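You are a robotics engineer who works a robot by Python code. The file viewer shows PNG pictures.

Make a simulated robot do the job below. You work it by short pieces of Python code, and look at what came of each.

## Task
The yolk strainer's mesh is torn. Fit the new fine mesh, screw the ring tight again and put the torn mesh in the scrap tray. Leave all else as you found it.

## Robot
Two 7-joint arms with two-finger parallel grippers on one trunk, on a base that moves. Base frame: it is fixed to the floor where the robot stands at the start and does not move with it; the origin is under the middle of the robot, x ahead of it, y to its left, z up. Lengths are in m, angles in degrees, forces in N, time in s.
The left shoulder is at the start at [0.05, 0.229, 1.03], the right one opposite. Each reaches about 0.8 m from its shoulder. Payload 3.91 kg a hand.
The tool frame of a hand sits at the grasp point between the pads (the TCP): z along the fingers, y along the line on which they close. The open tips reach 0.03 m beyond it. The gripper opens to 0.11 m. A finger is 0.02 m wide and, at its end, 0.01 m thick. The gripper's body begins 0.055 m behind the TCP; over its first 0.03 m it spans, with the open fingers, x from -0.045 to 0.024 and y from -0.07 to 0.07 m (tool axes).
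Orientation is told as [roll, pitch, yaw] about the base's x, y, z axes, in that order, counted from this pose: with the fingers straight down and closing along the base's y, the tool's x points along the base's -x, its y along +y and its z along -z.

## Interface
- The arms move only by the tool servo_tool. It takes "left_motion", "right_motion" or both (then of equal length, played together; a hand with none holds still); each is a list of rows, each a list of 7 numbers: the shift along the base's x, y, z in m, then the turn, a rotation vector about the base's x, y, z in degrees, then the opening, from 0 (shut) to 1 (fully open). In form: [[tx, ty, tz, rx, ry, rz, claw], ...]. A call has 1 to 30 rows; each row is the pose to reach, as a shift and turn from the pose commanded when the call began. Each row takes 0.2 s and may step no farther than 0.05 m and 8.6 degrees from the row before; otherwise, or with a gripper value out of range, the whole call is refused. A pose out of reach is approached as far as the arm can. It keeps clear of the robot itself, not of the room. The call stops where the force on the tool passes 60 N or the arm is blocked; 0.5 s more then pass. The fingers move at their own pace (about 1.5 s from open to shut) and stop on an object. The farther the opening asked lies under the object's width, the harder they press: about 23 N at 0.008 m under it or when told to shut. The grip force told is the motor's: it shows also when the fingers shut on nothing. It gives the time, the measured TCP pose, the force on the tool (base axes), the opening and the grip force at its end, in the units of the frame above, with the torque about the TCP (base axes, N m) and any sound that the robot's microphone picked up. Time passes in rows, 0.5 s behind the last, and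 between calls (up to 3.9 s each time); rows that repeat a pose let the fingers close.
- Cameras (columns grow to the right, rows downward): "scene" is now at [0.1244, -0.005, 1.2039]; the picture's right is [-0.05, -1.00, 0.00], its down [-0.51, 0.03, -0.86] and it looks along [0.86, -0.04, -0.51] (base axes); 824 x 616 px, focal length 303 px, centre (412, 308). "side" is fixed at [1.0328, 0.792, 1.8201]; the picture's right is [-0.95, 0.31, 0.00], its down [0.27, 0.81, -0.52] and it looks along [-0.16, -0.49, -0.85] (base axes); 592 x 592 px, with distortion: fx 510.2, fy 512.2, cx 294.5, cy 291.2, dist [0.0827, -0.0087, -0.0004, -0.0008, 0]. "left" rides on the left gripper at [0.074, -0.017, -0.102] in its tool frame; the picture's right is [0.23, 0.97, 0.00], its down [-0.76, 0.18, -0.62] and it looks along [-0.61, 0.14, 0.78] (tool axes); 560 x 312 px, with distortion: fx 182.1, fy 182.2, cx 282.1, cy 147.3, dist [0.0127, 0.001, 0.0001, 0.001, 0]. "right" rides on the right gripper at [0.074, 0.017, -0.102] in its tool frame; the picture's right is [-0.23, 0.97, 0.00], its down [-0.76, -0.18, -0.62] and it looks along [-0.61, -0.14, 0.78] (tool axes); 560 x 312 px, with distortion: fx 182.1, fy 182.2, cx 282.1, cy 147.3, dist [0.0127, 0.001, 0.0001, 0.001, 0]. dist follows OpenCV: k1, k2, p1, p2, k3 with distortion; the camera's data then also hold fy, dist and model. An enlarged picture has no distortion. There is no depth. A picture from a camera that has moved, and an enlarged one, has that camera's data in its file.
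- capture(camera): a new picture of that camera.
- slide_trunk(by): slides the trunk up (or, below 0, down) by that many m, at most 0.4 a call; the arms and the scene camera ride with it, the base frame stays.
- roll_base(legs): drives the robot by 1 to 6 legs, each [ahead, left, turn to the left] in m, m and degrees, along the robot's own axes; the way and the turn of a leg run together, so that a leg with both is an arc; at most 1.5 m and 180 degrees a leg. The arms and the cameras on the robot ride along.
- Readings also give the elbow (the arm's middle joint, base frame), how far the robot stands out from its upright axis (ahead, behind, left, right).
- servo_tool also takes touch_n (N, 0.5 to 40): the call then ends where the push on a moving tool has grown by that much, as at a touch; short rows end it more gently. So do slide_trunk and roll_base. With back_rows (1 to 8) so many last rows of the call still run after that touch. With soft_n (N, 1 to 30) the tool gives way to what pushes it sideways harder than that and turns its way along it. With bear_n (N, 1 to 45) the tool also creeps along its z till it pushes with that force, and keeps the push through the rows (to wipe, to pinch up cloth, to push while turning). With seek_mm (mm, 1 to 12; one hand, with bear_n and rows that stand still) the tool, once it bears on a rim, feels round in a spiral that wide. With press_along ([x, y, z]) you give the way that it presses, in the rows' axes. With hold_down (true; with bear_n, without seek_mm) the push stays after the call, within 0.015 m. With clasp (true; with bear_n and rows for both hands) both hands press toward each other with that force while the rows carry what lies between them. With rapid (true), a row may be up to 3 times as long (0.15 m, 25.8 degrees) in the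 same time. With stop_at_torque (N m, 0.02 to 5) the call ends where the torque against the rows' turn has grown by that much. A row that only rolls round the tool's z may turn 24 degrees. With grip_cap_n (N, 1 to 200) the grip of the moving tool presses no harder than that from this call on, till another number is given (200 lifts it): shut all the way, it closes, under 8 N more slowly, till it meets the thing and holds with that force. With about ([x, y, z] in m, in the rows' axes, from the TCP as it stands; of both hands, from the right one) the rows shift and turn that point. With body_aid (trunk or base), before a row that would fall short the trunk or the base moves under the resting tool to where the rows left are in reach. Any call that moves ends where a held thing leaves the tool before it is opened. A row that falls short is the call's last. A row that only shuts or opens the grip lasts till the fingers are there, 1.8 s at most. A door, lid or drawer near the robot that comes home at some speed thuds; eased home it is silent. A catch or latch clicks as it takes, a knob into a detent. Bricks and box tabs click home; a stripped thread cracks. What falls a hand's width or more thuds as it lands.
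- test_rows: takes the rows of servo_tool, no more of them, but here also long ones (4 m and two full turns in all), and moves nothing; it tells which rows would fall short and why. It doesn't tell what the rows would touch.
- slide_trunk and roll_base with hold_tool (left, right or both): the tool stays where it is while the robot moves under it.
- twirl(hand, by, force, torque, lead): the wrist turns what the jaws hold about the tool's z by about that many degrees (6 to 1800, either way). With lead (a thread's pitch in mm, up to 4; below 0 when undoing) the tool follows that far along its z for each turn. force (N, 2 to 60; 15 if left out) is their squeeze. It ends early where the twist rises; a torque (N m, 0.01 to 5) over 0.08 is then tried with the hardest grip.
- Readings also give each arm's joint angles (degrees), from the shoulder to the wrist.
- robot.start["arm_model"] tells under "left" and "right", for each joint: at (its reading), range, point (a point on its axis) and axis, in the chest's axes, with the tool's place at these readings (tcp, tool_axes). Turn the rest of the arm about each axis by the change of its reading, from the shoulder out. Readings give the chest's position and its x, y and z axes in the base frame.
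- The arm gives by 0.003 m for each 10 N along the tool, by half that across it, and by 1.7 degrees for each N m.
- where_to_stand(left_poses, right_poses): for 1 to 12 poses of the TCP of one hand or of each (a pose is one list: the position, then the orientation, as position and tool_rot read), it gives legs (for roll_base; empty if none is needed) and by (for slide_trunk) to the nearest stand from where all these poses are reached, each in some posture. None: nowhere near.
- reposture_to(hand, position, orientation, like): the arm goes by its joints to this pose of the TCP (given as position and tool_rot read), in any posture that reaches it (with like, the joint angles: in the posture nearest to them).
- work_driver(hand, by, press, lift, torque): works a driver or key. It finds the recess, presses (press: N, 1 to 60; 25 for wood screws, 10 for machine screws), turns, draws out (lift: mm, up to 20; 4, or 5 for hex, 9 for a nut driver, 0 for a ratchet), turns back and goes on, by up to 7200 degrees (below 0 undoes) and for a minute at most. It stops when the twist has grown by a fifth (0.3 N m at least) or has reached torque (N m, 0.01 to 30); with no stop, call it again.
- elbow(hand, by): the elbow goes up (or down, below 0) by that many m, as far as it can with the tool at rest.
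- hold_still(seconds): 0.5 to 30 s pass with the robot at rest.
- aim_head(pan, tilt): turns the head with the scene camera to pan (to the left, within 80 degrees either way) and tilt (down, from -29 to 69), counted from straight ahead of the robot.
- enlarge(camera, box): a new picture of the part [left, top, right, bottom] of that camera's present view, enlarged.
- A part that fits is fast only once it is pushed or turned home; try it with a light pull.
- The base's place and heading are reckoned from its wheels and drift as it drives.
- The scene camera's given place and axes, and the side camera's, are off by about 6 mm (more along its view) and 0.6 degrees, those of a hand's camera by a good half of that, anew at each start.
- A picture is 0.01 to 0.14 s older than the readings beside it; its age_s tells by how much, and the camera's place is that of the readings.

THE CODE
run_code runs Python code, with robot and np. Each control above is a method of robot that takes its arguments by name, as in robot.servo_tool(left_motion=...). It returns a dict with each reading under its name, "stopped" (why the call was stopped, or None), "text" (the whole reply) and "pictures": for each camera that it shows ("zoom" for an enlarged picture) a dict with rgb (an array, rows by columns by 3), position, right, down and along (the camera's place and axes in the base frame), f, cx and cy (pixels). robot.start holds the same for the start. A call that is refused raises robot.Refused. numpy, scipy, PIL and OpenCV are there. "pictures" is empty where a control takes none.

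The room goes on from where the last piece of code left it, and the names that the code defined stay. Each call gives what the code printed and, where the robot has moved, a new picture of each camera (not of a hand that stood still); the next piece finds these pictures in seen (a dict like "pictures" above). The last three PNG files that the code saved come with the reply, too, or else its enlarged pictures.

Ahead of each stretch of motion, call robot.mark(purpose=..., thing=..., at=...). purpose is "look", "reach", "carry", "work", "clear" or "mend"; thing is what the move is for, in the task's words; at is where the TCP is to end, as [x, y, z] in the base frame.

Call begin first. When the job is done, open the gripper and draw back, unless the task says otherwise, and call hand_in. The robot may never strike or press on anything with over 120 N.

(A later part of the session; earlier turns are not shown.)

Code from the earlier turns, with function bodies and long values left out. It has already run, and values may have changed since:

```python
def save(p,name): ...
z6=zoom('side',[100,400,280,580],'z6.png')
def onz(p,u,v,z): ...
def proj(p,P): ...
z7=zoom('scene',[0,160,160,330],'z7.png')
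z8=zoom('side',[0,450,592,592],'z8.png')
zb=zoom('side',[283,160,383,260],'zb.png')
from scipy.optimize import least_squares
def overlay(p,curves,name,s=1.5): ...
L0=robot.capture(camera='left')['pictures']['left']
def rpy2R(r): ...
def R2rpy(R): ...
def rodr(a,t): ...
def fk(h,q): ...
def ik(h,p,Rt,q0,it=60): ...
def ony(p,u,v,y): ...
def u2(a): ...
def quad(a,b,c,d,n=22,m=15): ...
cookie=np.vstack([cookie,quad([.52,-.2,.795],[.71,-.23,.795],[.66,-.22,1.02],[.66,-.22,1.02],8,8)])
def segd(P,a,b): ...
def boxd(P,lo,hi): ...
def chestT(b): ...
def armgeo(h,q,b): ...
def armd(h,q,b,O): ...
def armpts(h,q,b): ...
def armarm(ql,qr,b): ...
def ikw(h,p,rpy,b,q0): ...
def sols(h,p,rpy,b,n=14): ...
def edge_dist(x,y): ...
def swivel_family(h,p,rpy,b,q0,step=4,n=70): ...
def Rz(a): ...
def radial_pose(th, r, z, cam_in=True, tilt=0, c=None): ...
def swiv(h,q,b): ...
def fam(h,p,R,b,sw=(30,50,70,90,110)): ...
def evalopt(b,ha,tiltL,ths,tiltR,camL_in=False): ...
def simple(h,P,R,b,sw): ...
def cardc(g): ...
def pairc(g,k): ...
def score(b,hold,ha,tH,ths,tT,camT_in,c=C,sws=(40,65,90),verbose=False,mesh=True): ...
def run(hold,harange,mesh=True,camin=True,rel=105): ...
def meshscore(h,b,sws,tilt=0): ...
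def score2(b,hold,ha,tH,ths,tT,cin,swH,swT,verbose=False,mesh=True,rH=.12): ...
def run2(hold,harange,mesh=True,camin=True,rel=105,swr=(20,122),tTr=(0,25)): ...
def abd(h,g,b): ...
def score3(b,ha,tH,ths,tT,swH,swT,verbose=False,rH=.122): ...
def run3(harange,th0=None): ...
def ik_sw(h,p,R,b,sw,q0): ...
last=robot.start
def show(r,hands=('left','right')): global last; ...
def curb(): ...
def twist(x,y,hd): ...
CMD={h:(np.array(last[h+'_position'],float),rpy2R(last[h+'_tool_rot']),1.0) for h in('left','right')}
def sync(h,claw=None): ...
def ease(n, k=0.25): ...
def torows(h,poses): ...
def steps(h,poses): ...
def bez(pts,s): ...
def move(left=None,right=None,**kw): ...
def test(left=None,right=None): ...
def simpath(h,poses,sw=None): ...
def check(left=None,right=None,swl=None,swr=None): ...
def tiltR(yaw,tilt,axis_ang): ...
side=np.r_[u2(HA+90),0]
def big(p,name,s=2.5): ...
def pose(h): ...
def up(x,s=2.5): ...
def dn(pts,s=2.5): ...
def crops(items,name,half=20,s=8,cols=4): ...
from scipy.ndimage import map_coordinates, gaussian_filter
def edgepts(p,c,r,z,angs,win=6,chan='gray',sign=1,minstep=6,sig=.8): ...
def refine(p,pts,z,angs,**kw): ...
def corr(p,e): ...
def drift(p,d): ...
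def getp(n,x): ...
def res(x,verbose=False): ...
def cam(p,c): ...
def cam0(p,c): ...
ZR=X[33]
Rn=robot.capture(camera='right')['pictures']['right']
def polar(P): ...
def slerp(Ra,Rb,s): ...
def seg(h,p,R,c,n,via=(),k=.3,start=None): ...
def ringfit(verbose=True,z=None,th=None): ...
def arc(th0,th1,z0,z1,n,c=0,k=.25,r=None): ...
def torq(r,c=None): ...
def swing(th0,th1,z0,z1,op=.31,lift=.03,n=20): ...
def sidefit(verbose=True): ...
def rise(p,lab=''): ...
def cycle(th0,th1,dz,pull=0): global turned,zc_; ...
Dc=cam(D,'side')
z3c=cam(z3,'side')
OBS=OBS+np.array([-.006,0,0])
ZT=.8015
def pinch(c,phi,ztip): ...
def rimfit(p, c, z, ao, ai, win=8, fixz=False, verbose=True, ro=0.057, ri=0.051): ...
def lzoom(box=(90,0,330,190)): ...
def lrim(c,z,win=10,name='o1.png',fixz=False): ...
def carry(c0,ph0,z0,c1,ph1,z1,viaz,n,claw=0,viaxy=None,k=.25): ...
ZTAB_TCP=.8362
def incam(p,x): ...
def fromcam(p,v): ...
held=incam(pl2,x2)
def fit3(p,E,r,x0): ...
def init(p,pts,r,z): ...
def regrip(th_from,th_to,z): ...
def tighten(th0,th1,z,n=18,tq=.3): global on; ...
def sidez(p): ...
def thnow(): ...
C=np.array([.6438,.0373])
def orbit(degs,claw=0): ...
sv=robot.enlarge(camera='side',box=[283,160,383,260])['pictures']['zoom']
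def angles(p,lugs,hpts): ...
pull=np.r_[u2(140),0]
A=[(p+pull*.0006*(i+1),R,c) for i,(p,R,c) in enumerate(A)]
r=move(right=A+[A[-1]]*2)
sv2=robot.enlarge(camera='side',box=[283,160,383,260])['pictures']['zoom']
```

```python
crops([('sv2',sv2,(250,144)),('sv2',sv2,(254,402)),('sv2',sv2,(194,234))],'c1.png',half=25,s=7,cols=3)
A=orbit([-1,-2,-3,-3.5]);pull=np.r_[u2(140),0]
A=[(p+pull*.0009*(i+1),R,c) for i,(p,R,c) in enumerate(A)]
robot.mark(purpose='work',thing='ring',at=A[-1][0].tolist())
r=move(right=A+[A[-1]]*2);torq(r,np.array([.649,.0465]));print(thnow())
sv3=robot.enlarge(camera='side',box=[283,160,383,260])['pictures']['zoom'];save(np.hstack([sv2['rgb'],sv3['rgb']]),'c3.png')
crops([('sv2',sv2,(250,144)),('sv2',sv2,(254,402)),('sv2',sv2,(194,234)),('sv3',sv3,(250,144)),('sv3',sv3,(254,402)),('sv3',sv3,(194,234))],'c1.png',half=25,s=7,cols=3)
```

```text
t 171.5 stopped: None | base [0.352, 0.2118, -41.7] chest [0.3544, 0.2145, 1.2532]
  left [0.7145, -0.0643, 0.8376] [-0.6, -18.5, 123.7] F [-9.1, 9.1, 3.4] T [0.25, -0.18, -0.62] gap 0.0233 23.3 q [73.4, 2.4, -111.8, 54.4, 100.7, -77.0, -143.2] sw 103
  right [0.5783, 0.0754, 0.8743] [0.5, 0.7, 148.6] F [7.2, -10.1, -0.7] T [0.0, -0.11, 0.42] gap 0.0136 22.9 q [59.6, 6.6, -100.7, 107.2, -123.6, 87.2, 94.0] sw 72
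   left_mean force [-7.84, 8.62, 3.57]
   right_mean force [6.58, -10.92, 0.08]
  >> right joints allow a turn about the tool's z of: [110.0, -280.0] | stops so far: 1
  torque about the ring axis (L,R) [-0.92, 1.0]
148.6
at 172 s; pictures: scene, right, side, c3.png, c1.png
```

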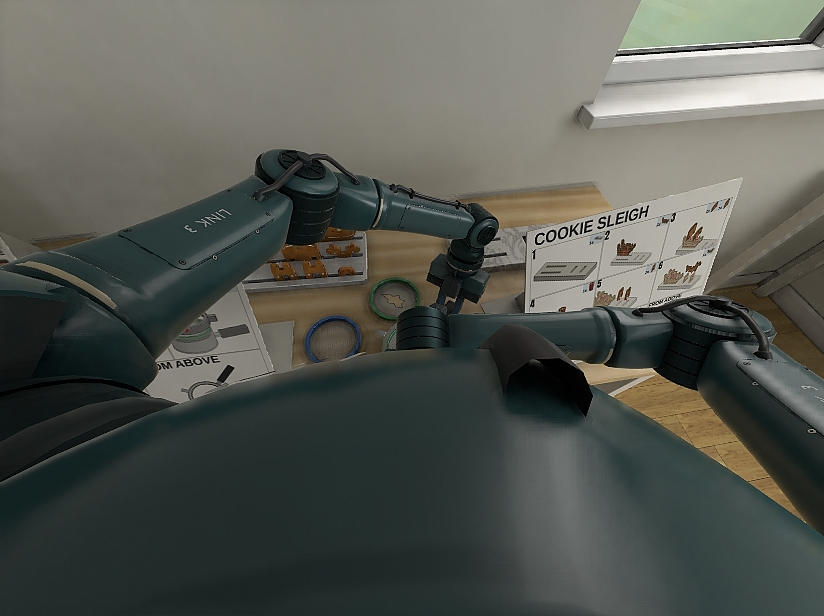

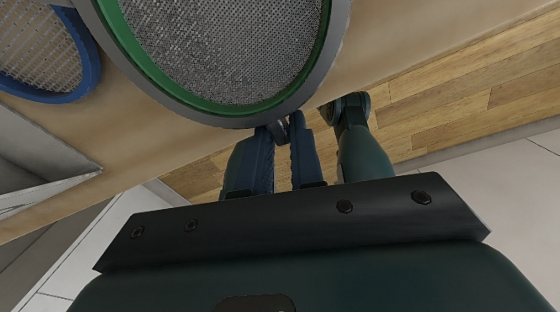

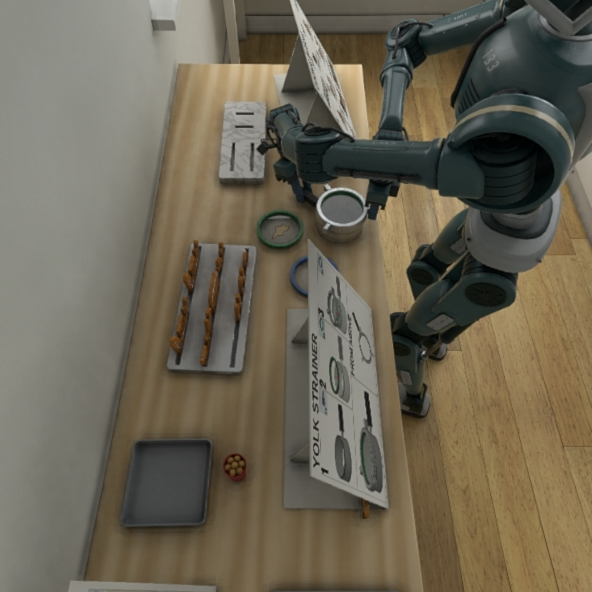

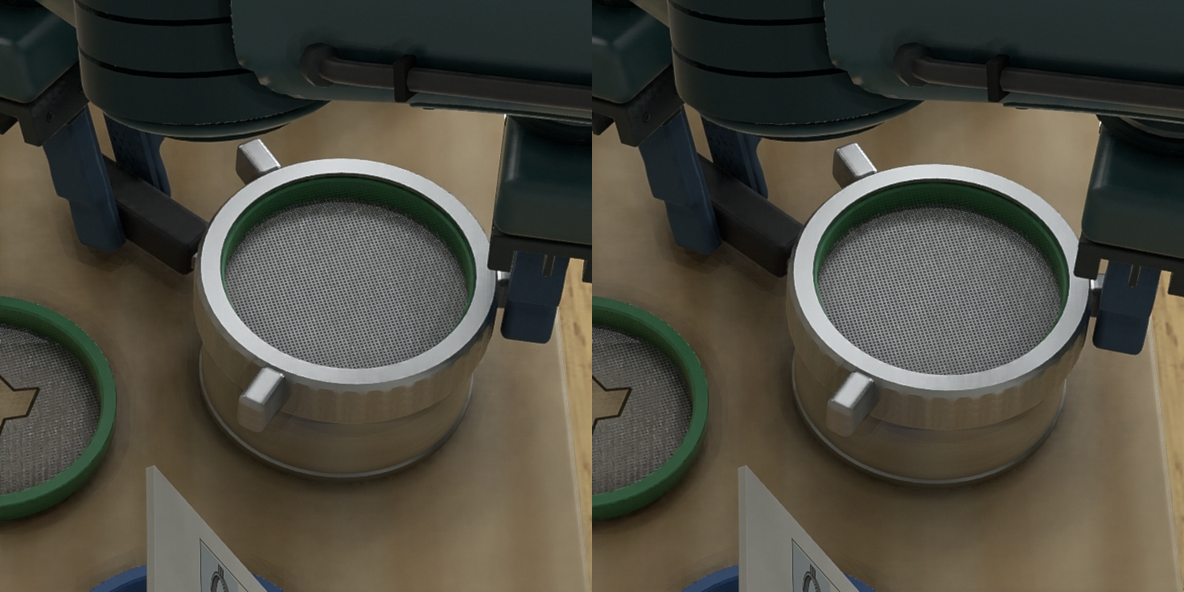

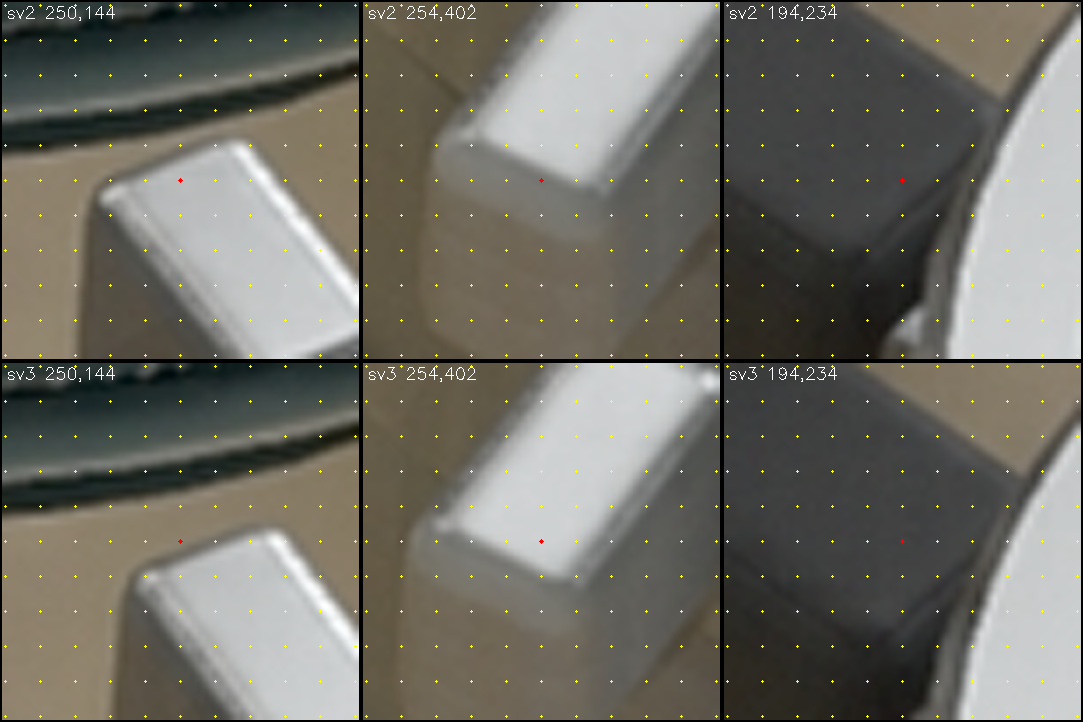

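```python
C=np.array([.649,.046])
print(angles(sv2,[(249,142.7),(253.5,400.3)],[(195.5,234)]))
print(angles(sv3,[(253.7,147),(250,404.3)],[(199,238)]))
def meshang(p):
    # weave direction of the mesh (it stays with the body)
    p=cam(p,'side');c=angles_c=None
    g=np.linspace(-.03,.03,512);Xg,Yg=np.meshgrid(g,g);P=np.stack([Xg.ravel()+.648,Yg.ravel()+.044,np.full(Xg.size,.855)],1);uv=proj(p,P)
    im=map_coordinates(p['rgb'].mean(2),[uv[:,1],uv[:,0]],order=3).reshape(512,512);im=(im-im.mean())*np.outer(np.hanning(512),np.hanning(512))
    F=np.abs(np.fft.fftshift(np.fft.fft2(im,(4096,4096))));yy,xx=np.mgrid[-2048:2048,-2048:2048];F[np.hypot(xx,yy)<120]=0
    out=[]
    for k in range(2):
        i,j=np.unravel_index(F.argmax(),F.shape);out.append(round(np.degrees(np.arctan2(i-2048,j-2048))%90,2));F[np.hypot(xx-(j-2048),yy-(i-2048))<60]=0;F[np.hypot(xx+(j-2048),yy+(i-2048))<60]=0
    return out
for p in (sv,sv2,sv3): print(meshang(p))
```

```text
(array([0.6496, 0.0456]), [-79.7, 40.9], [-60.6])
(array([0.6503, 0.0488]), [-81.0, 39.4], [-61.7])
[87.33, 87.33]
[86.38, 86.38]
[84.84, 85.03]
at 172 s; pictures: none, as the robot has not moved
```

```python
O0=np.array([.3816,-.5166]);
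e1=onz(Dc,362,65,ZT);e2=onz(Dc,423,590,ZT);ev=(e2-e1)[:2]/np.linalg.norm((e2-e1)[:2]);eu=np.array([ev[1],-ev[0]]);O0=e1[:2];print(e1,e2,np.degrees(np.arctan2(eu[1],eu[0])))
def uv(P): d=np.array(P)[:2]-O0;return np.round(np.r_[d@eu,d@ev,np.array(P)[2:]],3)
def xy(u,v): return O0+eu*u+ev*v
z6c=cam(z6,'side');z7c=cam0(z7,'scene');z8c=cam(z8,'side')
print('base',uv([.354,.2145]))
l1r=cam(robot.start['pictures']['left'],'left')
for n,q in dict(t1=(112,137),t2=(367,137),t3=(347,411),t4=(74,412)).items(): print(n,uv(onz(z6c,*q,ZT+.02)),uv(onz(z6c,*q,ZT+.03)))
print('cup',uv(onz(z6c,442,222,ZT+.045)),uv(onz(z6c,450,258,ZT)))
print('yolk top left',uv(onz(z3c,214,505,1.066)),'bl',uv(onz(z3c,372,567,ZT)),'base',uv(onz(z3c,161,568,ZT)),'cookie thing',uv(onz(z3c,328,585,ZT)))
print('egg card bl',uv(onz(z7c,351,327,ZT)),'bottom',uv(onz(z7c,440,337,ZT)))
print('egg side',uv(onz(Dc,70,581,ZT)),uv(onz(Dc,215,585,ZT)),uv(onz(Dc,70,581,1.06)),uv(onz(Dc,215,585,1.06)),'bake',uv(onz(Dc,270,589,ZT)),uv(onz(Dc,420,589,ZT)))
print('bake tray',[uv(onz(z7c,*q,ZT+.01)) for q in((75,487),(265,522),(410,372))])
print('cabinet',uv(onz(cam0(L0,'left'),445,103,0)),uv(onz(cam0(L0,'left'),559,18,0)),'leg',uv(onz(cam0(L0,'left'),300,68,0)))
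sa=robot.enlarge(camera='scene',box=[10,200,190,330])['pictures']['zoom'];save(sa,'c1.png')
sb=robot.enlarge(camera='side',box=[60,420,240,592])['pictures']['zoom'];save(sb,'c2.png')
```

```text
[ 0.361  -0.5251  0.8015] [0.7975 0.8342 0.8015] -17.80181696895708
base [-0.233  0.702]
t1 [0.526 1.183 0.822] [0.523 1.186 0.832]
t2 [0.377 1.184 0.822] [0.375 1.187 0.832]
t3 [0.376 1.332 0.822] [0.374 1.333 0.832]
t4 [0.523 1.332 0.822] [0.52  1.333 0.832]
cup [0.327 1.238 0.846] [0.326 1.248 0.802]
yolk top left [0.196 1.304 1.066] bl [0.046 1.303 0.802] base [0.236 1.303 0.802] cookie thing [0.086 1.317 0.802]
egg card bl [0.351 1.854 0.802] bottom [0.355 1.736 0.802]
egg side [0.598 1.409 0.802] [0.353 1.42  0.802] [0.503 1.423 1.06 ] [0.32  1.431 1.06 ] bake [0.259 1.427 0.802] [0.005 1.426 0.802]
bake tray [array([0.028, 1.629, 0.812]), array([0.03 , 1.433, 0.812]), array([0.262, 1.633, 0.812])]
cabinet [-0.272  1.899  0.   ] [-0.806  1.918  0.   ] leg [0.041 0.956 0.   ]
at 172 s; pictures: c1.png, c2.png
```

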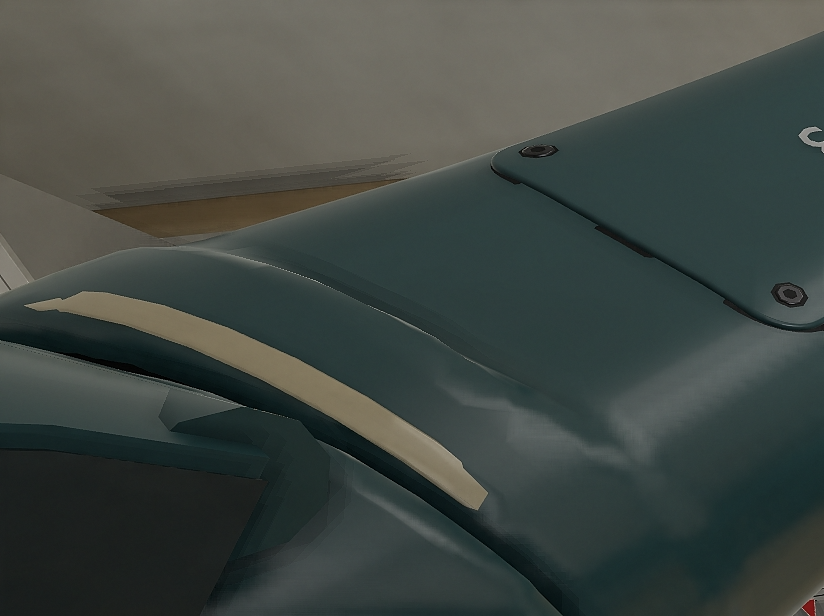

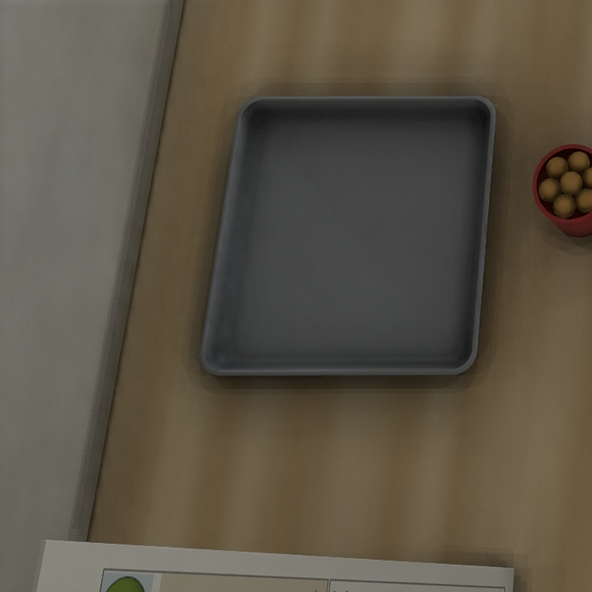

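```python
C=np.array([.6445,.0385])
pa,Ra=radial_pose(163,.0775,.853,True,0)
P1=seg('right',pa,Ra,.34,5,k=.3)
P1=[(p,R,c_) for (p,R,_),c_ in zip(P1,(0,.12,.2,.3,.34))]
pRest=np.array([.412,-.215,1.02]);RRest=rpy2R([0,0,200])
P2=seg('right',pRest,RRest,.6,16,via=[pa+[0,0,.11],pa+[-.08,-.05,.1],pRest+[.02,.08,0]],start=(pa,Ra,.34),k=.25)
P2=[(p,slerp(Ra,RRest,max(0,(i-2)/13)),min(c,.34) if i<3 else c) for i,(p,R,c) in enumerate(P2)]
P_=P1+P2;print([polar(p+R[:,2]*.03) for p,R,c in P_[:12]]);check(None,P_);test(None,P_)
r2raw=Rn
print('cabinet behind',[uv(onz(cam(Rn,'right'),*q,0)) for q in((75,115),(140,195),(495,162))],'post',uv(onz(Dc,512,92,0)))
```

```text
[(0.0813, 149.8, 0.8438), (0.0798, 153.5, 0.8441), (0.0785, 157.6, 0.8445), (0.0777, 161.6, 0.8449), (0.0775, 163.0, 0.845), (0.0775, 163.0, 0.8495), (0.0781, 163.5, 0.8621), (0.0805, 165.7, 0.8805), (0.0867, 171.0, 0.9014), (0.0981, 178.9, 0.9199), (0.1144, -172.5, 0.9342), (0.1356, -164.4, 0.9457)]
R steps [0.038 4.258] card [0.12 0.12 0.11 0.12 0.12 0.11 0.1  0.1  0.12 0.13 0.14] err 0.0 [  35.   66.  -37.  131. -105.  103.   -8.]
arms [0.062 0.057 0.055 0.046 0.038 0.055 0.089 0.13  0.169 0.194 0.2  ]
every row is in reach
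cabinet behind [array([-0.343,  1.965,  0.   ]), array([-1.16 ,  2.033,  0.   ]), array([-1.01 , -0.911,  0.   ])] post [-0.958 -0.905 -0.   ]
at 172 s; pictures: scene, side
```

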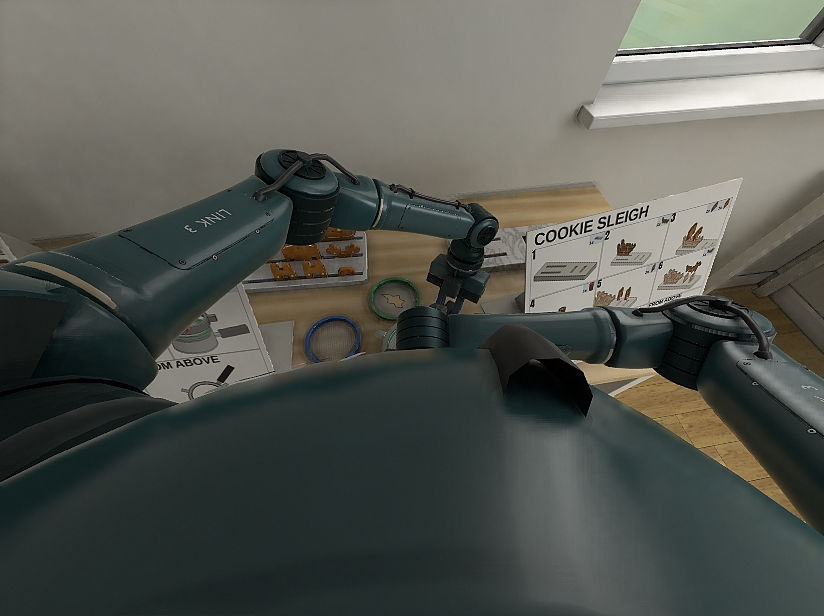

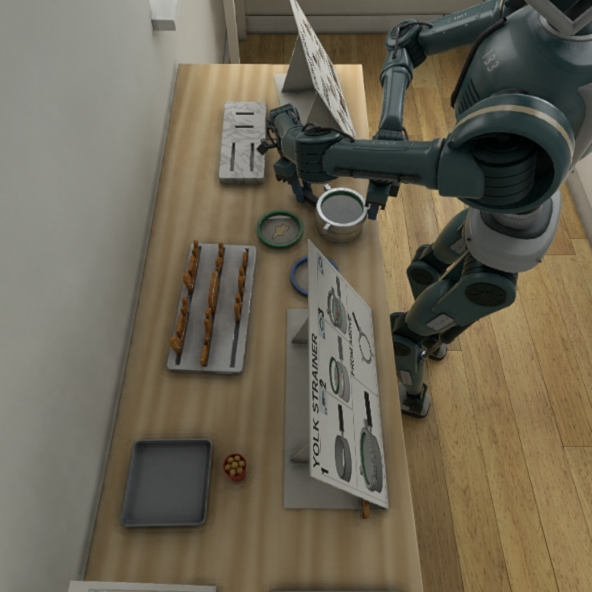

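```python
robot.mark(purpose='clear',thing='ring',at=pRest.tolist())
r=move(right=P_)
robot.mark(purpose='reach',thing='torn mesh',at=list(last['left_position']))
r=robot.elbow(hand='left',by=.04);show(r);print(r['left_elbow'])
sv4=robot.enlarge(camera='side',box=[283,160,383,260])['pictures']['zoom'];save(np.hstack([sv4['rgb'],zb['rgb']]),'c3.png');print(meshang(sv4),sidez(cam(sv4,'side')))
```

```text
t 176.2 stopped: None | base [0.352, 0.2118, -41.7] chest [0.3549, 0.2146, 1.2535]
  left [0.7176, -0.0679, 0.8374] [-0.1, -17.7, 124.7] F [0.4, -0.8, 0.6] T [0.15, -0.05, -0.11] gap 0.0219 23.1 q [73.3, 2.6, -111.5, 53.9, 100.8, -76.4, -142.9] sw 103
  right [0.4115, -0.2152, 1.0194] [0.0, -0.1, -159.9] F [-0.6, 0.9, 0.1] T [-0.03, 0.0, 0.01] gap 0.0682 0.0 q [80.8, 74.2, -89.3, 131.2, -97.4, 85.6, -4.8] sw 91
  >> right joints allow a turn about the tool's z of: [170.0, -160.0] | stops so far: 1
t 177.1 stopped: None | base [0.352, 0.2118, -41.7] chest [0.3546, 0.2151, 1.2542]
  left [0.7173, -0.068, 0.8374] [0.0, -17.7, 124.7] F [2.0, 0.1, 0.0] T [-0.06, -0.12, -0.03] gap 0.0219 23.0 q [81.0, -2.1, -130.1, 53.6, 120.2, -67.4, -146.5] sw 123
  right [0.4119, -0.2149, 1.0204] [0.0, -0.1, -159.9] F [0.9, 0.2, 0.3] T [0.04, 0.03, 0.01] gap 0.065 0.1 q [80.6, 74.2, -89.5, 131.2, -97.6, 85.4, -4.8] sw 91
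[0.7495, 0.1277, 1.1921]
[0.19, 0.19] (array([0.6434, 0.0386, 0.8672]), 60, 29)
at 177 s; pictures: scene, right, left, side, c3.png
```

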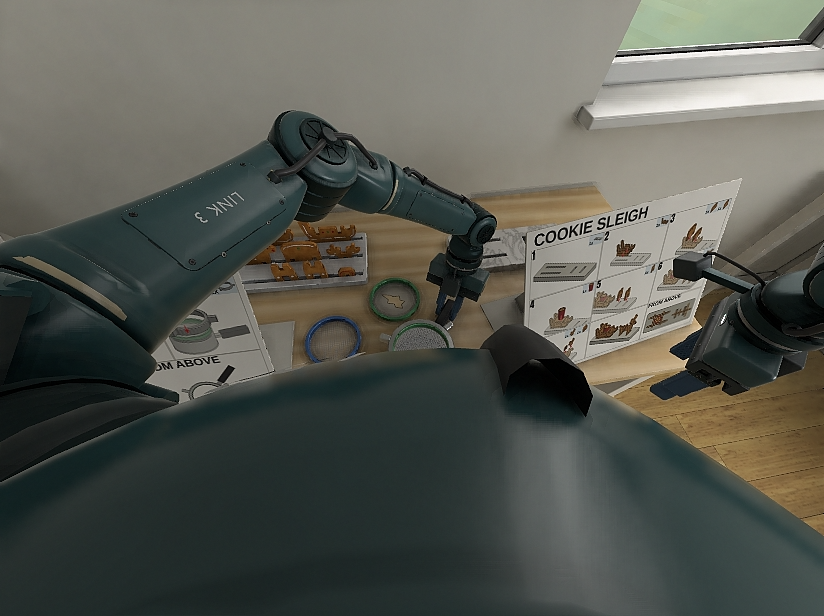

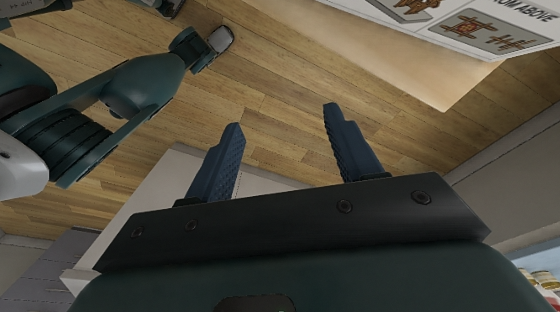

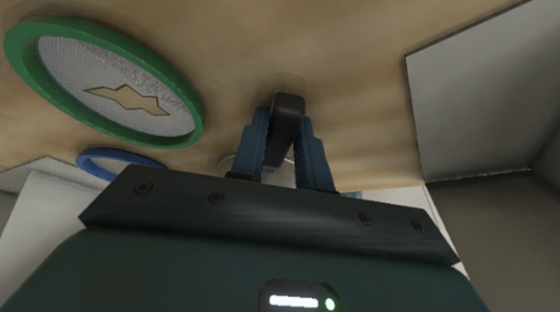

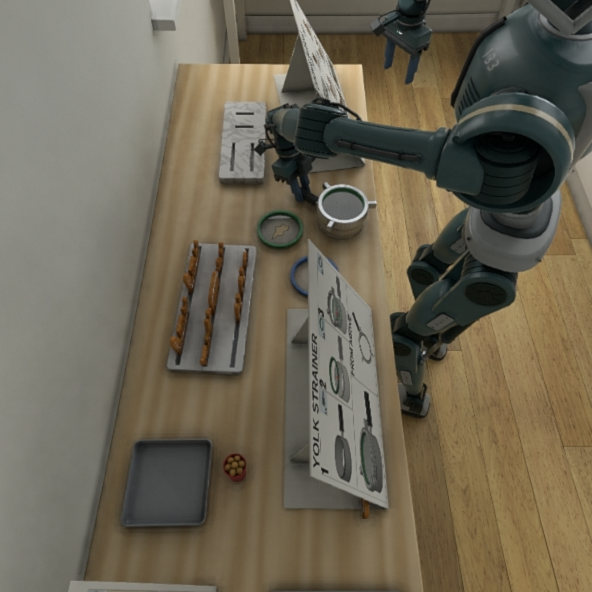

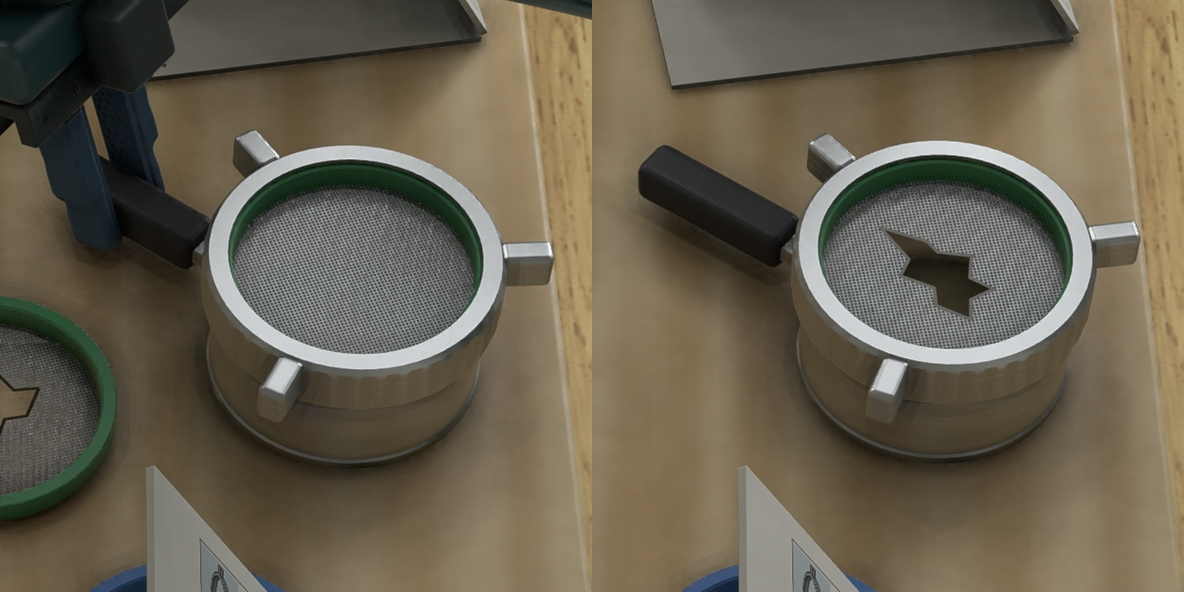

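```python
Rb1=cam(seen['right'],'right')
print('white unit',[uv(onz(Rb1,*q,0)) for q in((176,143),(310,187),(75,228),(20,232))])
C=np.array([.6442,.0392]);print(angles(sv4,[(245,135),(274,391)],[(194,226)]))
p0,R0_,_=CMD['left'];M=np.array([.8035,.0228])
pT,RT=pinch(M,150,ZTAB_TCP-.03);pTh=pT+[0,0,.024]
P_=seg('left',pTh,RT,.21,19,via=[p0-R0_[:,2]*.075+side*.005,p0+[.07,.03,.07],pTh+[.015,-.02,.04]],start=(p0,R0_,.36),k=.2)
ee=ease(17,.2)
P_=[(p0,R0_,.36)]+[(p,slerp(R0_,RT,0 if i<2 else ee[i-2]),c if i>5 else .36) for i,(p,R,c) in enumerate(P_)]
print([polar(p+R[:,2]*.03) for p,R,c in P_]);check(P_,None,115)
```

```text
white unit [array([-1.092,  0.724,  0.   ]), array([-1.106, -0.474,  0.   ]), array([-2.93 ,  1.673,  0.   ]), array([-3.288,  2.262,  0.   ])]
(array([0.6439, 0.0395]), [-75.6, 45.0], [-57.3])
[(0.1214, -55.0, 0.8084), (0.1222, -54.9, 0.8108), (0.1244, -54.5, 0.8178), (0.1276, -53.4, 0.8281), (0.131, -51.2, 0.8401), (0.1335, -48.1, 0.8504), (0.135, -44.6, 0.8581), (0.1354, -40.6, 0.8635), (0.1349, -36.3, 0.867), (0.1338, -31.7, 0.8687), (0.132, -26.9, 0.8688), (0.1298, -21.9, 0.8674), (0.1272, -16.9, 0.8647), (0.1245, -11.9, 0.8607), (0.1217, -7.0, 0.8554), (0.1188, -2.4, 0.8488), (0.1163, 1.3, 0.8415), (0.1145, 3.7, 0.8355), (0.1135, 4.9, 0.8316), (0.1132, 5.3, 0.8302)]
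L steps [0.014 8.464] card [0.05 0.05 0.05 0.05 0.07 0.1  0.11 0.09 0.08 0.07] err 0.0 [  88.   30. -126.  100.   80.  -54.   -4.]
arms [0.206 0.204 0.202 0.208 0.227 0.252 0.272 0.281 0.284 0.283]
at 177 s; pictures: none, as the robot has not moved
```

```python
robot.mark(purpose='reach',thing='torn mesh',at=pT.tolist())
r=move(P_)
x8,pl8=lrim(M,.8145);dl=fromcam(pl8,incam(pl8,x8)-held);print('shift',dl)
```

```text
t 181.8 stopped: None | base [0.352, 0.2118, -41.7] chest [0.3544, 0.2149, 1.251]
  left [0.7546, 0.0499, 0.8606] [-0.4, 0.1, -120.6] F [0.7, 0.1, 0.5] T [0.0, 0.01, 0.04] gap 0.0239 0.1 q [87.6, 30.5, -125.6, 100.4, 80.5, -54.4, -5.3] sw 114
  right [0.4121, -0.2147, 1.0206] [0.0, -0.1, -159.9] F [-0.9, 0.4, 0.3] T [-0.01, 0.01, 0.0] gap 0.065 0.0 q [82.6, 74.3, -91.0, 131.3, -96.9, 85.3, -4.8] sw 92
  >> left joints allow a turn about the tool's z of: [160.0, -180.0] | stops so far: 1
rim [0.8034 0.0232 0.814 ] 53 37 res o/i -2e-05 -9e-05 mad 0.0001
in tool [0.0018 0.0559 0.0462]
shift [ 0.0013 -0.0014 -0.0232]
at 182 s; pictures: scene, left, side, o1.png
```

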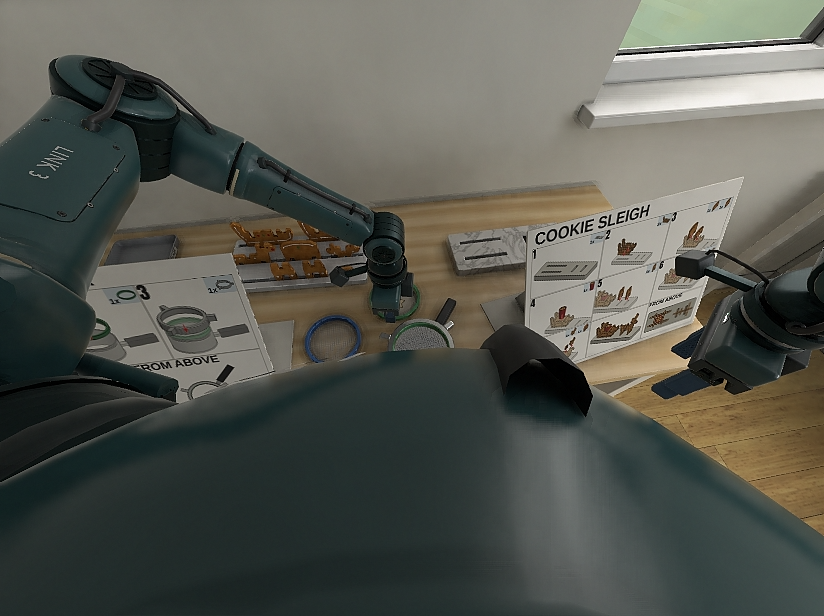

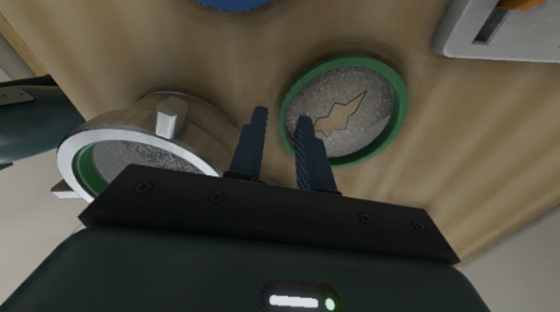

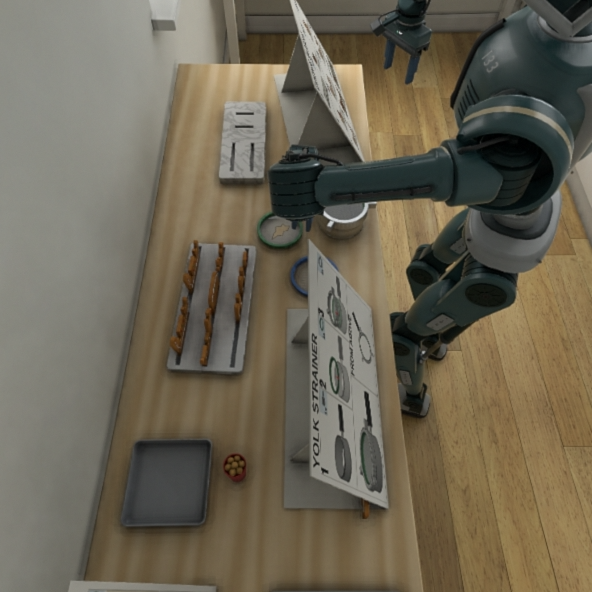

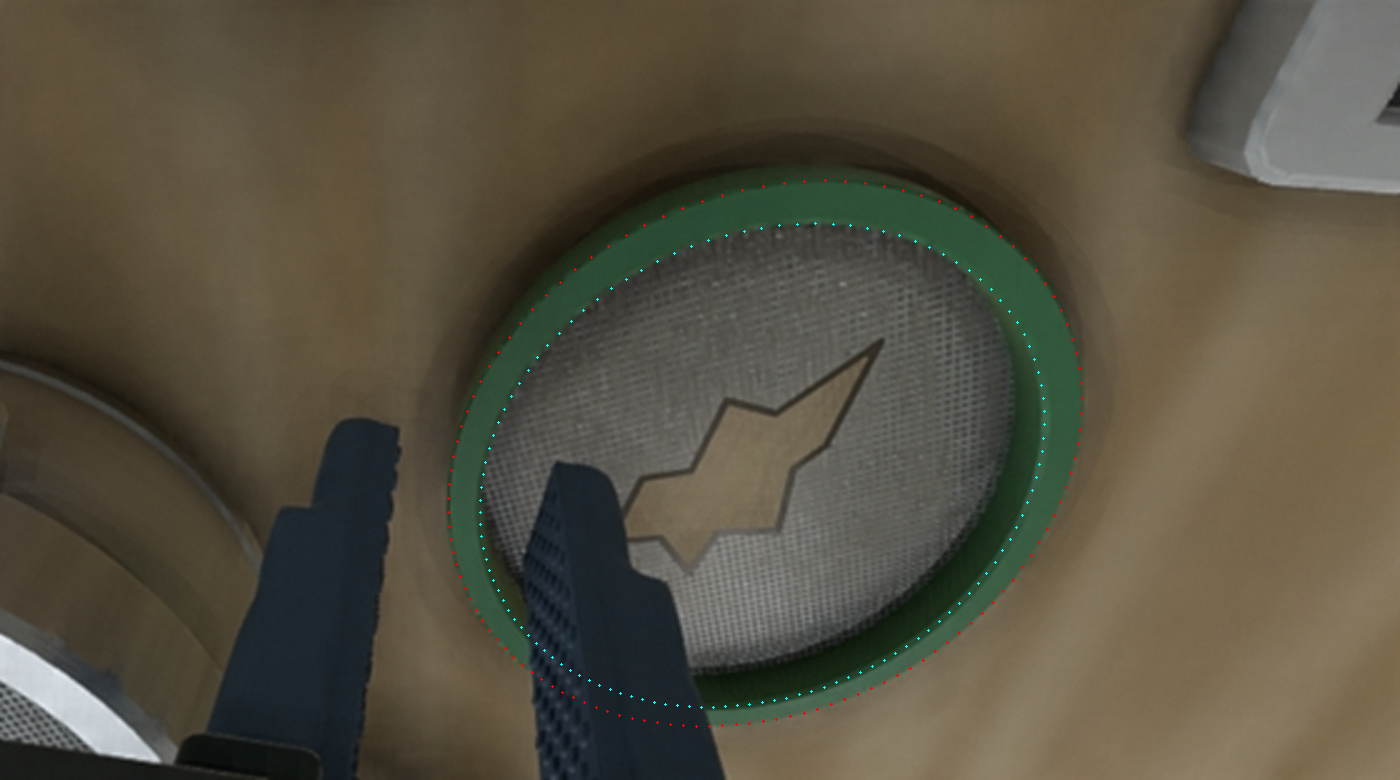

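```python
pT=CMD['left'][0]+dl-[0,0,.0005]
P_=seg('left',pT,RT,.18,5,via=[pT+[0,0,.014]])+[(pT,RT,0)]
r=move(P_)
x9,pl9=lrim(M,.8145);print(incam(pl9,x9)-held)
def UVZ(u,v,z): return np.r_[xy(u,v),z]
egg=quad(UVZ(.352,1.42,.8),UVZ(.352,1.85,.8),UVZ(.503,1.85,1.066),UVZ(.503,1.42,1.066),40,28)
yolk2=np.vstack([quad(UVZ(.046,.885,.8),UVZ(.046,1.304,.8),UVZ(.196,1.304,1.066),UVZ(.196,.885,1.066),40,28),quad(UVZ(.05,1.225,.8),UVZ(.236,1.225,.8),UVZ(.17,1.225,1.02),UVZ(.17,1.225,1.02),8,8)])
cup=np.array([UVZ(.327+.018*np.cos(a),1.243+.018*np.sin(a),.85) for a in np.arange(0,6.28,.5)])
OBS2=np.vstack([OBS[:len(cookie)],egg,yolk2,cup])
TR=xy(.451,1.257);print(TR)
for (u,v,z) in((-.24,1.33,1.25),(-.24,1.29,1.25),(-.24,1.25,1.25),(-.24,1.29,1.2),(-.26,1.29,1.2)):
    b2=(*xy(u,v),-41.9,z)
    for ph in(120,135):
        row=[]
        for sw in(80,100,120):
            p,R=pinch(TR,ph,.81);q,e=ik_sw('left',p,R,b2,sw,[75,10,-110,45,95,-65,-60]);d=armd('left',q,b2,OBS2);row.append((sw,round(e,2),min(d,key=d.get),round(min(d.values()),3)))
        print((u,v,z),ph,row,q.round())
```

```text
t 183.9 stopped: None | base [0.352, 0.2118, -41.7] chest [0.3544, 0.2148, 1.2511]
  left [0.7563, 0.0494, 0.8375] [-0.5, 0.1, -120.6] F [0.9, 0.8, 0.4] T [0.01, 0.03, 0.0] gap 0.0066 23.0 q [83.6, 29.7, -124.9, 97.1, 78.4, -53.5, -6.0] sw 114
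  right [0.4121, -0.2148, 1.0205] [0.0, -0.1, -159.9] F [0.5, 0.5, -0.1] T [0.03, -0.03, 0.04] gap 0.065 0.0 q [82.6, 74.3, -91.0, 131.2, -96.9, 85.3, -4.8] sw 92
  >> left joints allow a turn about the tool's z of: [160.0, -180.0] | stops so far: 1
rim [0.8035 0.0249 0.8136] 38 35 res o/i 1e-05 -8e-05 mad 8e-05
in tool [0.0029 0.0533 0.0234]
[-0.      0.0005 -0.    ]
[1.1747 0.5338]
(-0.24, 1.33, 1.25) 120 [(80, 0.0, 'cam', 0.023), (100, 0.0, 'cam', 0.023), (120, 0.0, 'cam', 0.023)] [  76.   12. -121.   28.  114.  -62.  -94.]
(-0.24, 1.33, 1.25) 135 [(80, 0.0, 'cam', 0.026), (100, 0.0, 'cam', 0.026), (120, 0.0, 'cam', 0.026)] [  76.   12. -121.   31.  113.  -61.  -77.]
(-0.24, 1.29, 1.25) 120 [(80, 0.0, 'cam', 0.023), (100, 0.0, 'cam', 0.023), (120, 0.0, 'cam', 0.023)] [  78.   21. -121.   40.  111.  -59.  -92.]
(-0.24, 1.29, 1.25) 135 [(80, 0.0, 'cam', 0.026), (100, 0.0, 'cam', 0.026), (120, 0.0, 'cam', 0.026)] [  78.   20. -121.   42.  110.  -59.  -74.]
(-0.24, 1.25, 1.25) 120 [(80, 0.0, 'cam', 0.023), (100, 0.0, 'cam', 0.023), (120, 0.0, 'cam', 0.023)] [  79.   28. -120.   47.  109.  -58.  -92.]
(-0.24, 1.25, 1.25) 135 [(80, 0.0, 'cam', 0.026), (100, 0.0, 'cam', 0.026), (120, 0.0, 'cam', 0.026)] [  79.   27. -121.   49.  108.  -57.  -74.]
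(-0.24, 1.29, 1.2) 120 [(80, 0.0, 'cam', 0.023), (100, 0.0, 'cam', 0.023), (120, 0.0, 'cam', 0.023)] [  85.   25. -122.   50.  110.  -62.  -88.]
(-0.24, 1.29, 1.2) 135 [(80, 0.0, 'cam', 0.026), (100, 0.0, 'cam', 0.026), (120, 0.0, 'cam', 0.026)] [  86.   24. -122.   51.  110.  -61.  -70.]
(-0.26, 1.29, 1.2) 120 [(80, 0.0, 'cam', 0.023), (100, 0.0, 'cam', 0.023), (120, 0.0, 'cam', 0.023)] [  83.   21. -121.   39.  113.  -64.  -94.]
(-0.26, 1.29, 1.2) 135 [(80, 0.0, 'cam', 0.026), (100, 0.0, 'cam', 0.026), (120, 0.0, 'cam', 0.026)] [  83.   21. -121.   41.  112.  -64.  -76.]
at 184 s; pictures: scene, left, side, o1.png
```

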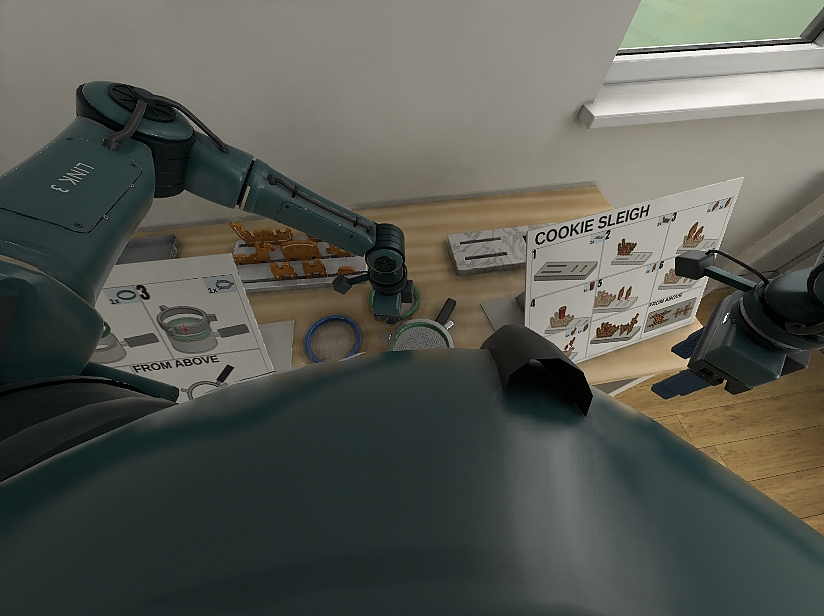

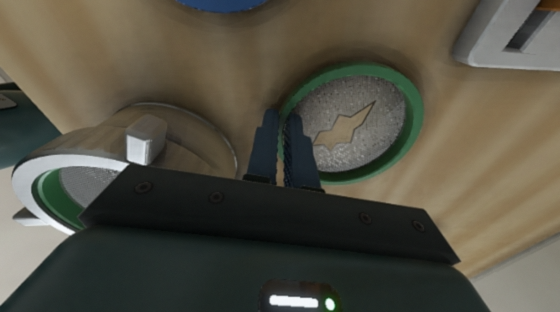

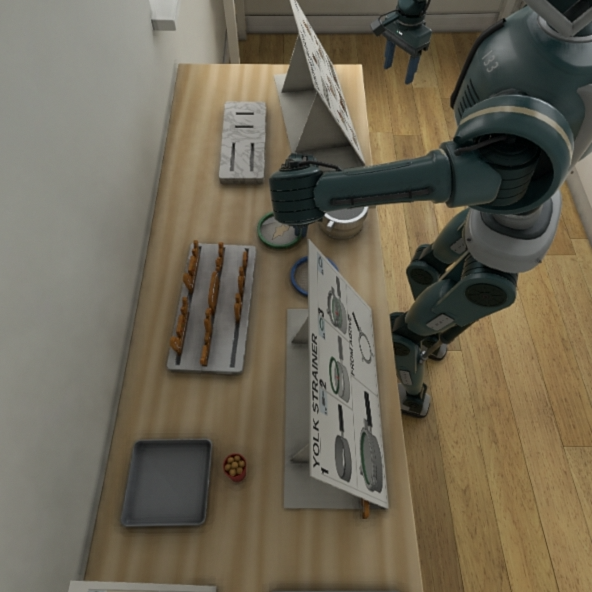

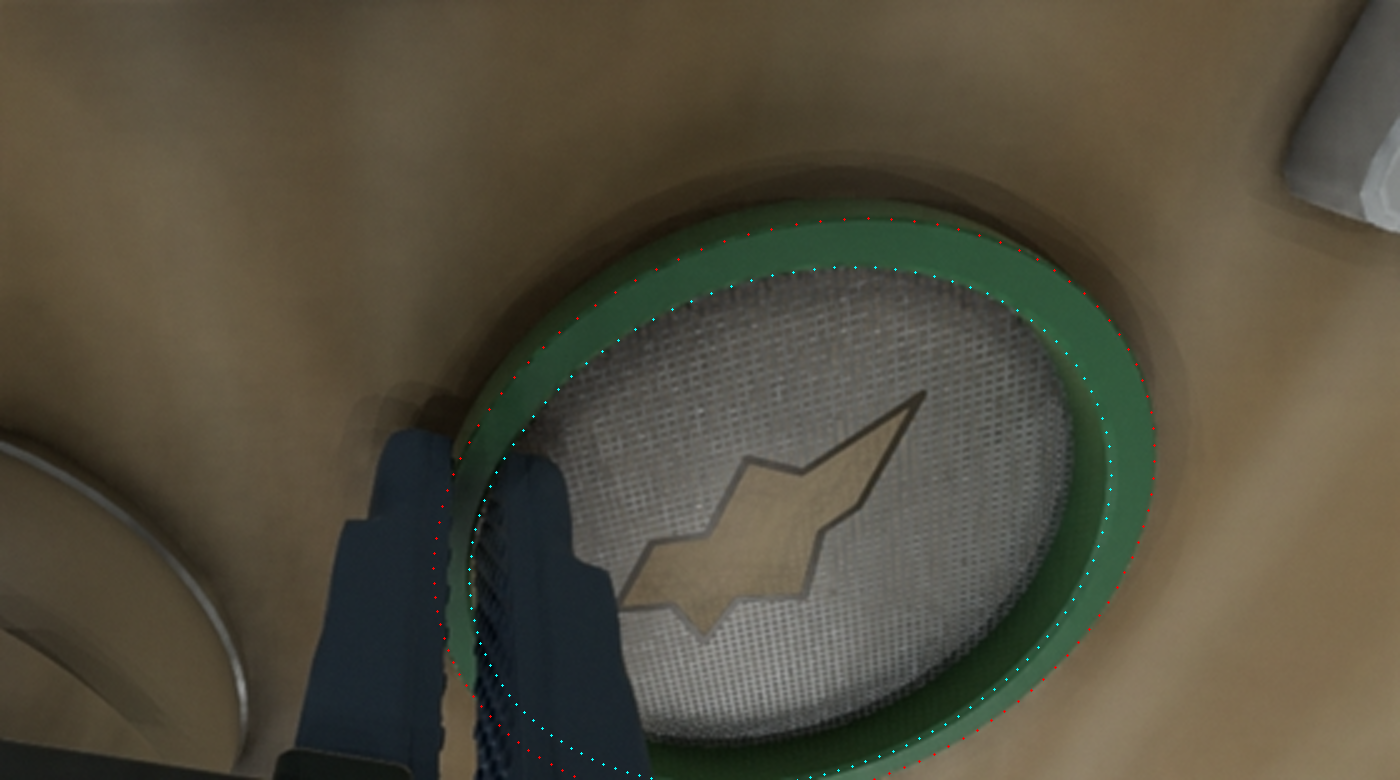

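```python
pC=np.array([.86,.03,1.16]);RC=rpy2R([0,0,125+90])
p0,R0_,_=CMD['left']
P_=seg('left',pC,RC,0,14,via=[p0+[0,0,.1],pC-[.03,0,.08]])
P_=[(p,slerp(R0_,RC,np.clip((p[2]-p0[2]-.04)/(pC[2]-p0[2]-.04),0,1)),c) for p,R,c in P_]
check(P_,None,108)
robot.mark(purpose='carry',thing='torn mesh',at=[1.144,.578,.84])
r=move(P_)
if not r['stopped'] and r['left_finger_gap']>.005:
    r=robot.roll_base(legs=[[-.245,.02,0],[0,.498,0]]);show(r);print(uv(r['chest position']))
```

```text
L steps [0.038 3.169] card [0.05 0.06 0.1  0.12 0.16 0.19 0.21] err 0.0 [ 117.   38. -112.   90.  111.  -86.  -56.]
arms [0.289 0.283 0.285 0.304 0.326 0.328 0.328]
t 185.9 stopped: stopped in row 8 (left hand): the held thing left the tool; the commanded pose is now the measured one | base [0.3521, 0.2117, -41.7] chest [0.3544, 0.2141, 1.2512]
  left [0.7879, 0.0408, 0.9883] [-0.1, 0.2, -130.8] F [0.1, 0.2, 0.5] T [-0.01, 0.02, -0.02] gap 0.0 16.1 q [100.0, 37.9, -116.6, 105.1, 92.6, -68.4, -24.1] sw 109
  right [0.4113, -0.2158, 1.02] [0.0, -0.1, -159.9] F [0.4, 0.9, -0.1] T [0.01, 0.0, 0.02] gap 0.065 0.0 q [81.7, 74.3, -90.3, 131.2, -97.2, 85.4, -4.8] sw 92
  >> left joints allow a turn about the tool's z of: [140.0, -200.0] | stops so far: 1 | stopped in row 8 (left hand): the held thing left the tool; the commanded pose is now the measured one
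at 186 s; pictures: scene, left, side
```

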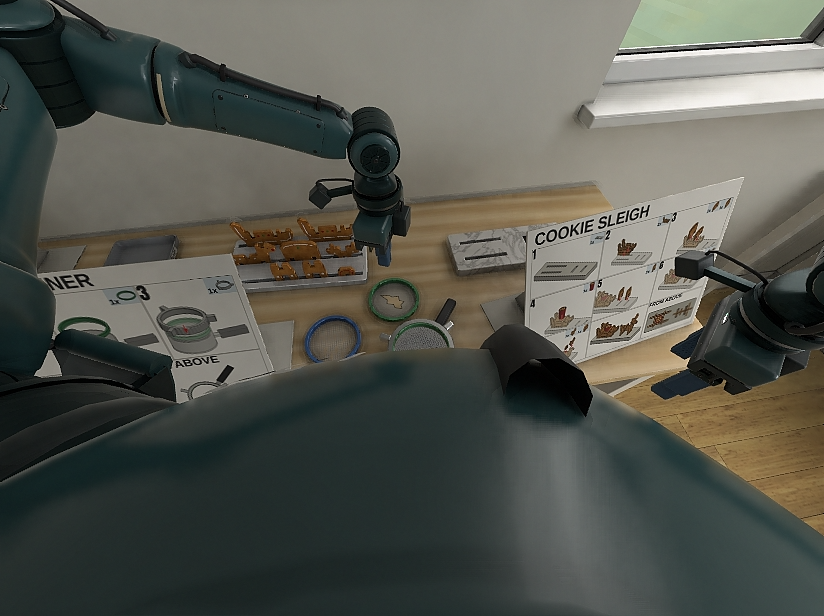

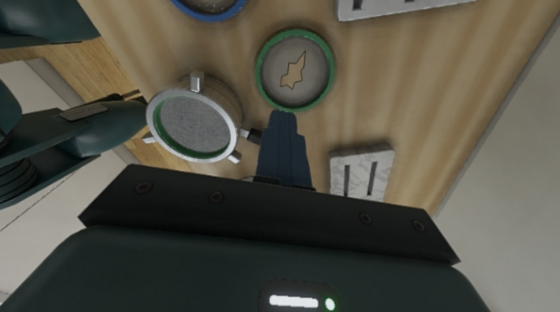

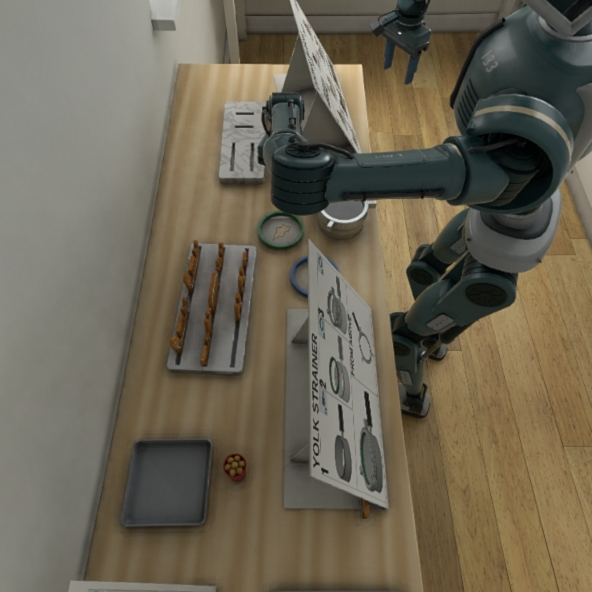

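```python
print(r['text'][-400:])
pl10=lzoom((225,10,365,125));big(pl10,'c1.png',2)
s6=cam(robot.enlarge(camera='scene',box=[345,262,465,352])['pictures']['zoom'],'scene');save(s6,'c2.png')
v=np.degrees(np.arctan2(*(pl10['position'][:2]-M)[::-1]))
x10=rimfit(pl10,M,.814,np.arange(0,360,4),np.arange(0,0,3),win=12,fixz=True,verbose=False);print(x10)
print(rimfit(s6,M,.815,range(-120,70,4),range(110,220,4),win=14,fixz=True))
```

```text
avel left (down, up): [-0.472, 0.031]
robot x, y, heading: [0.3521, 0.2117, -41.7]
stands out: [0.497, 0.295, 0.475, 0.583]
chest position: [0.3544, 0.2141, 1.2512]
chest axes: [[0.7445, -0.6677, -0.0006], [0.6677, 0.7445, 0.0], [0.0004, -0.0004, 1.0]]
head pan, tilt: [14.9, 57.9]
stops so far: 1
stopped in row 8 (left hand): the held thing left the tool; the commanded pose is now the measured one
[0.8016 0.0256 0.814 ]
rim [0.8002 0.0255 0.815 ] 48 28 res o/i 0.00026 0.00044 mad 0.00032
[0.8002 0.0255 0.815 ]
at 186 s; pictures: c1.png, c2.png
```

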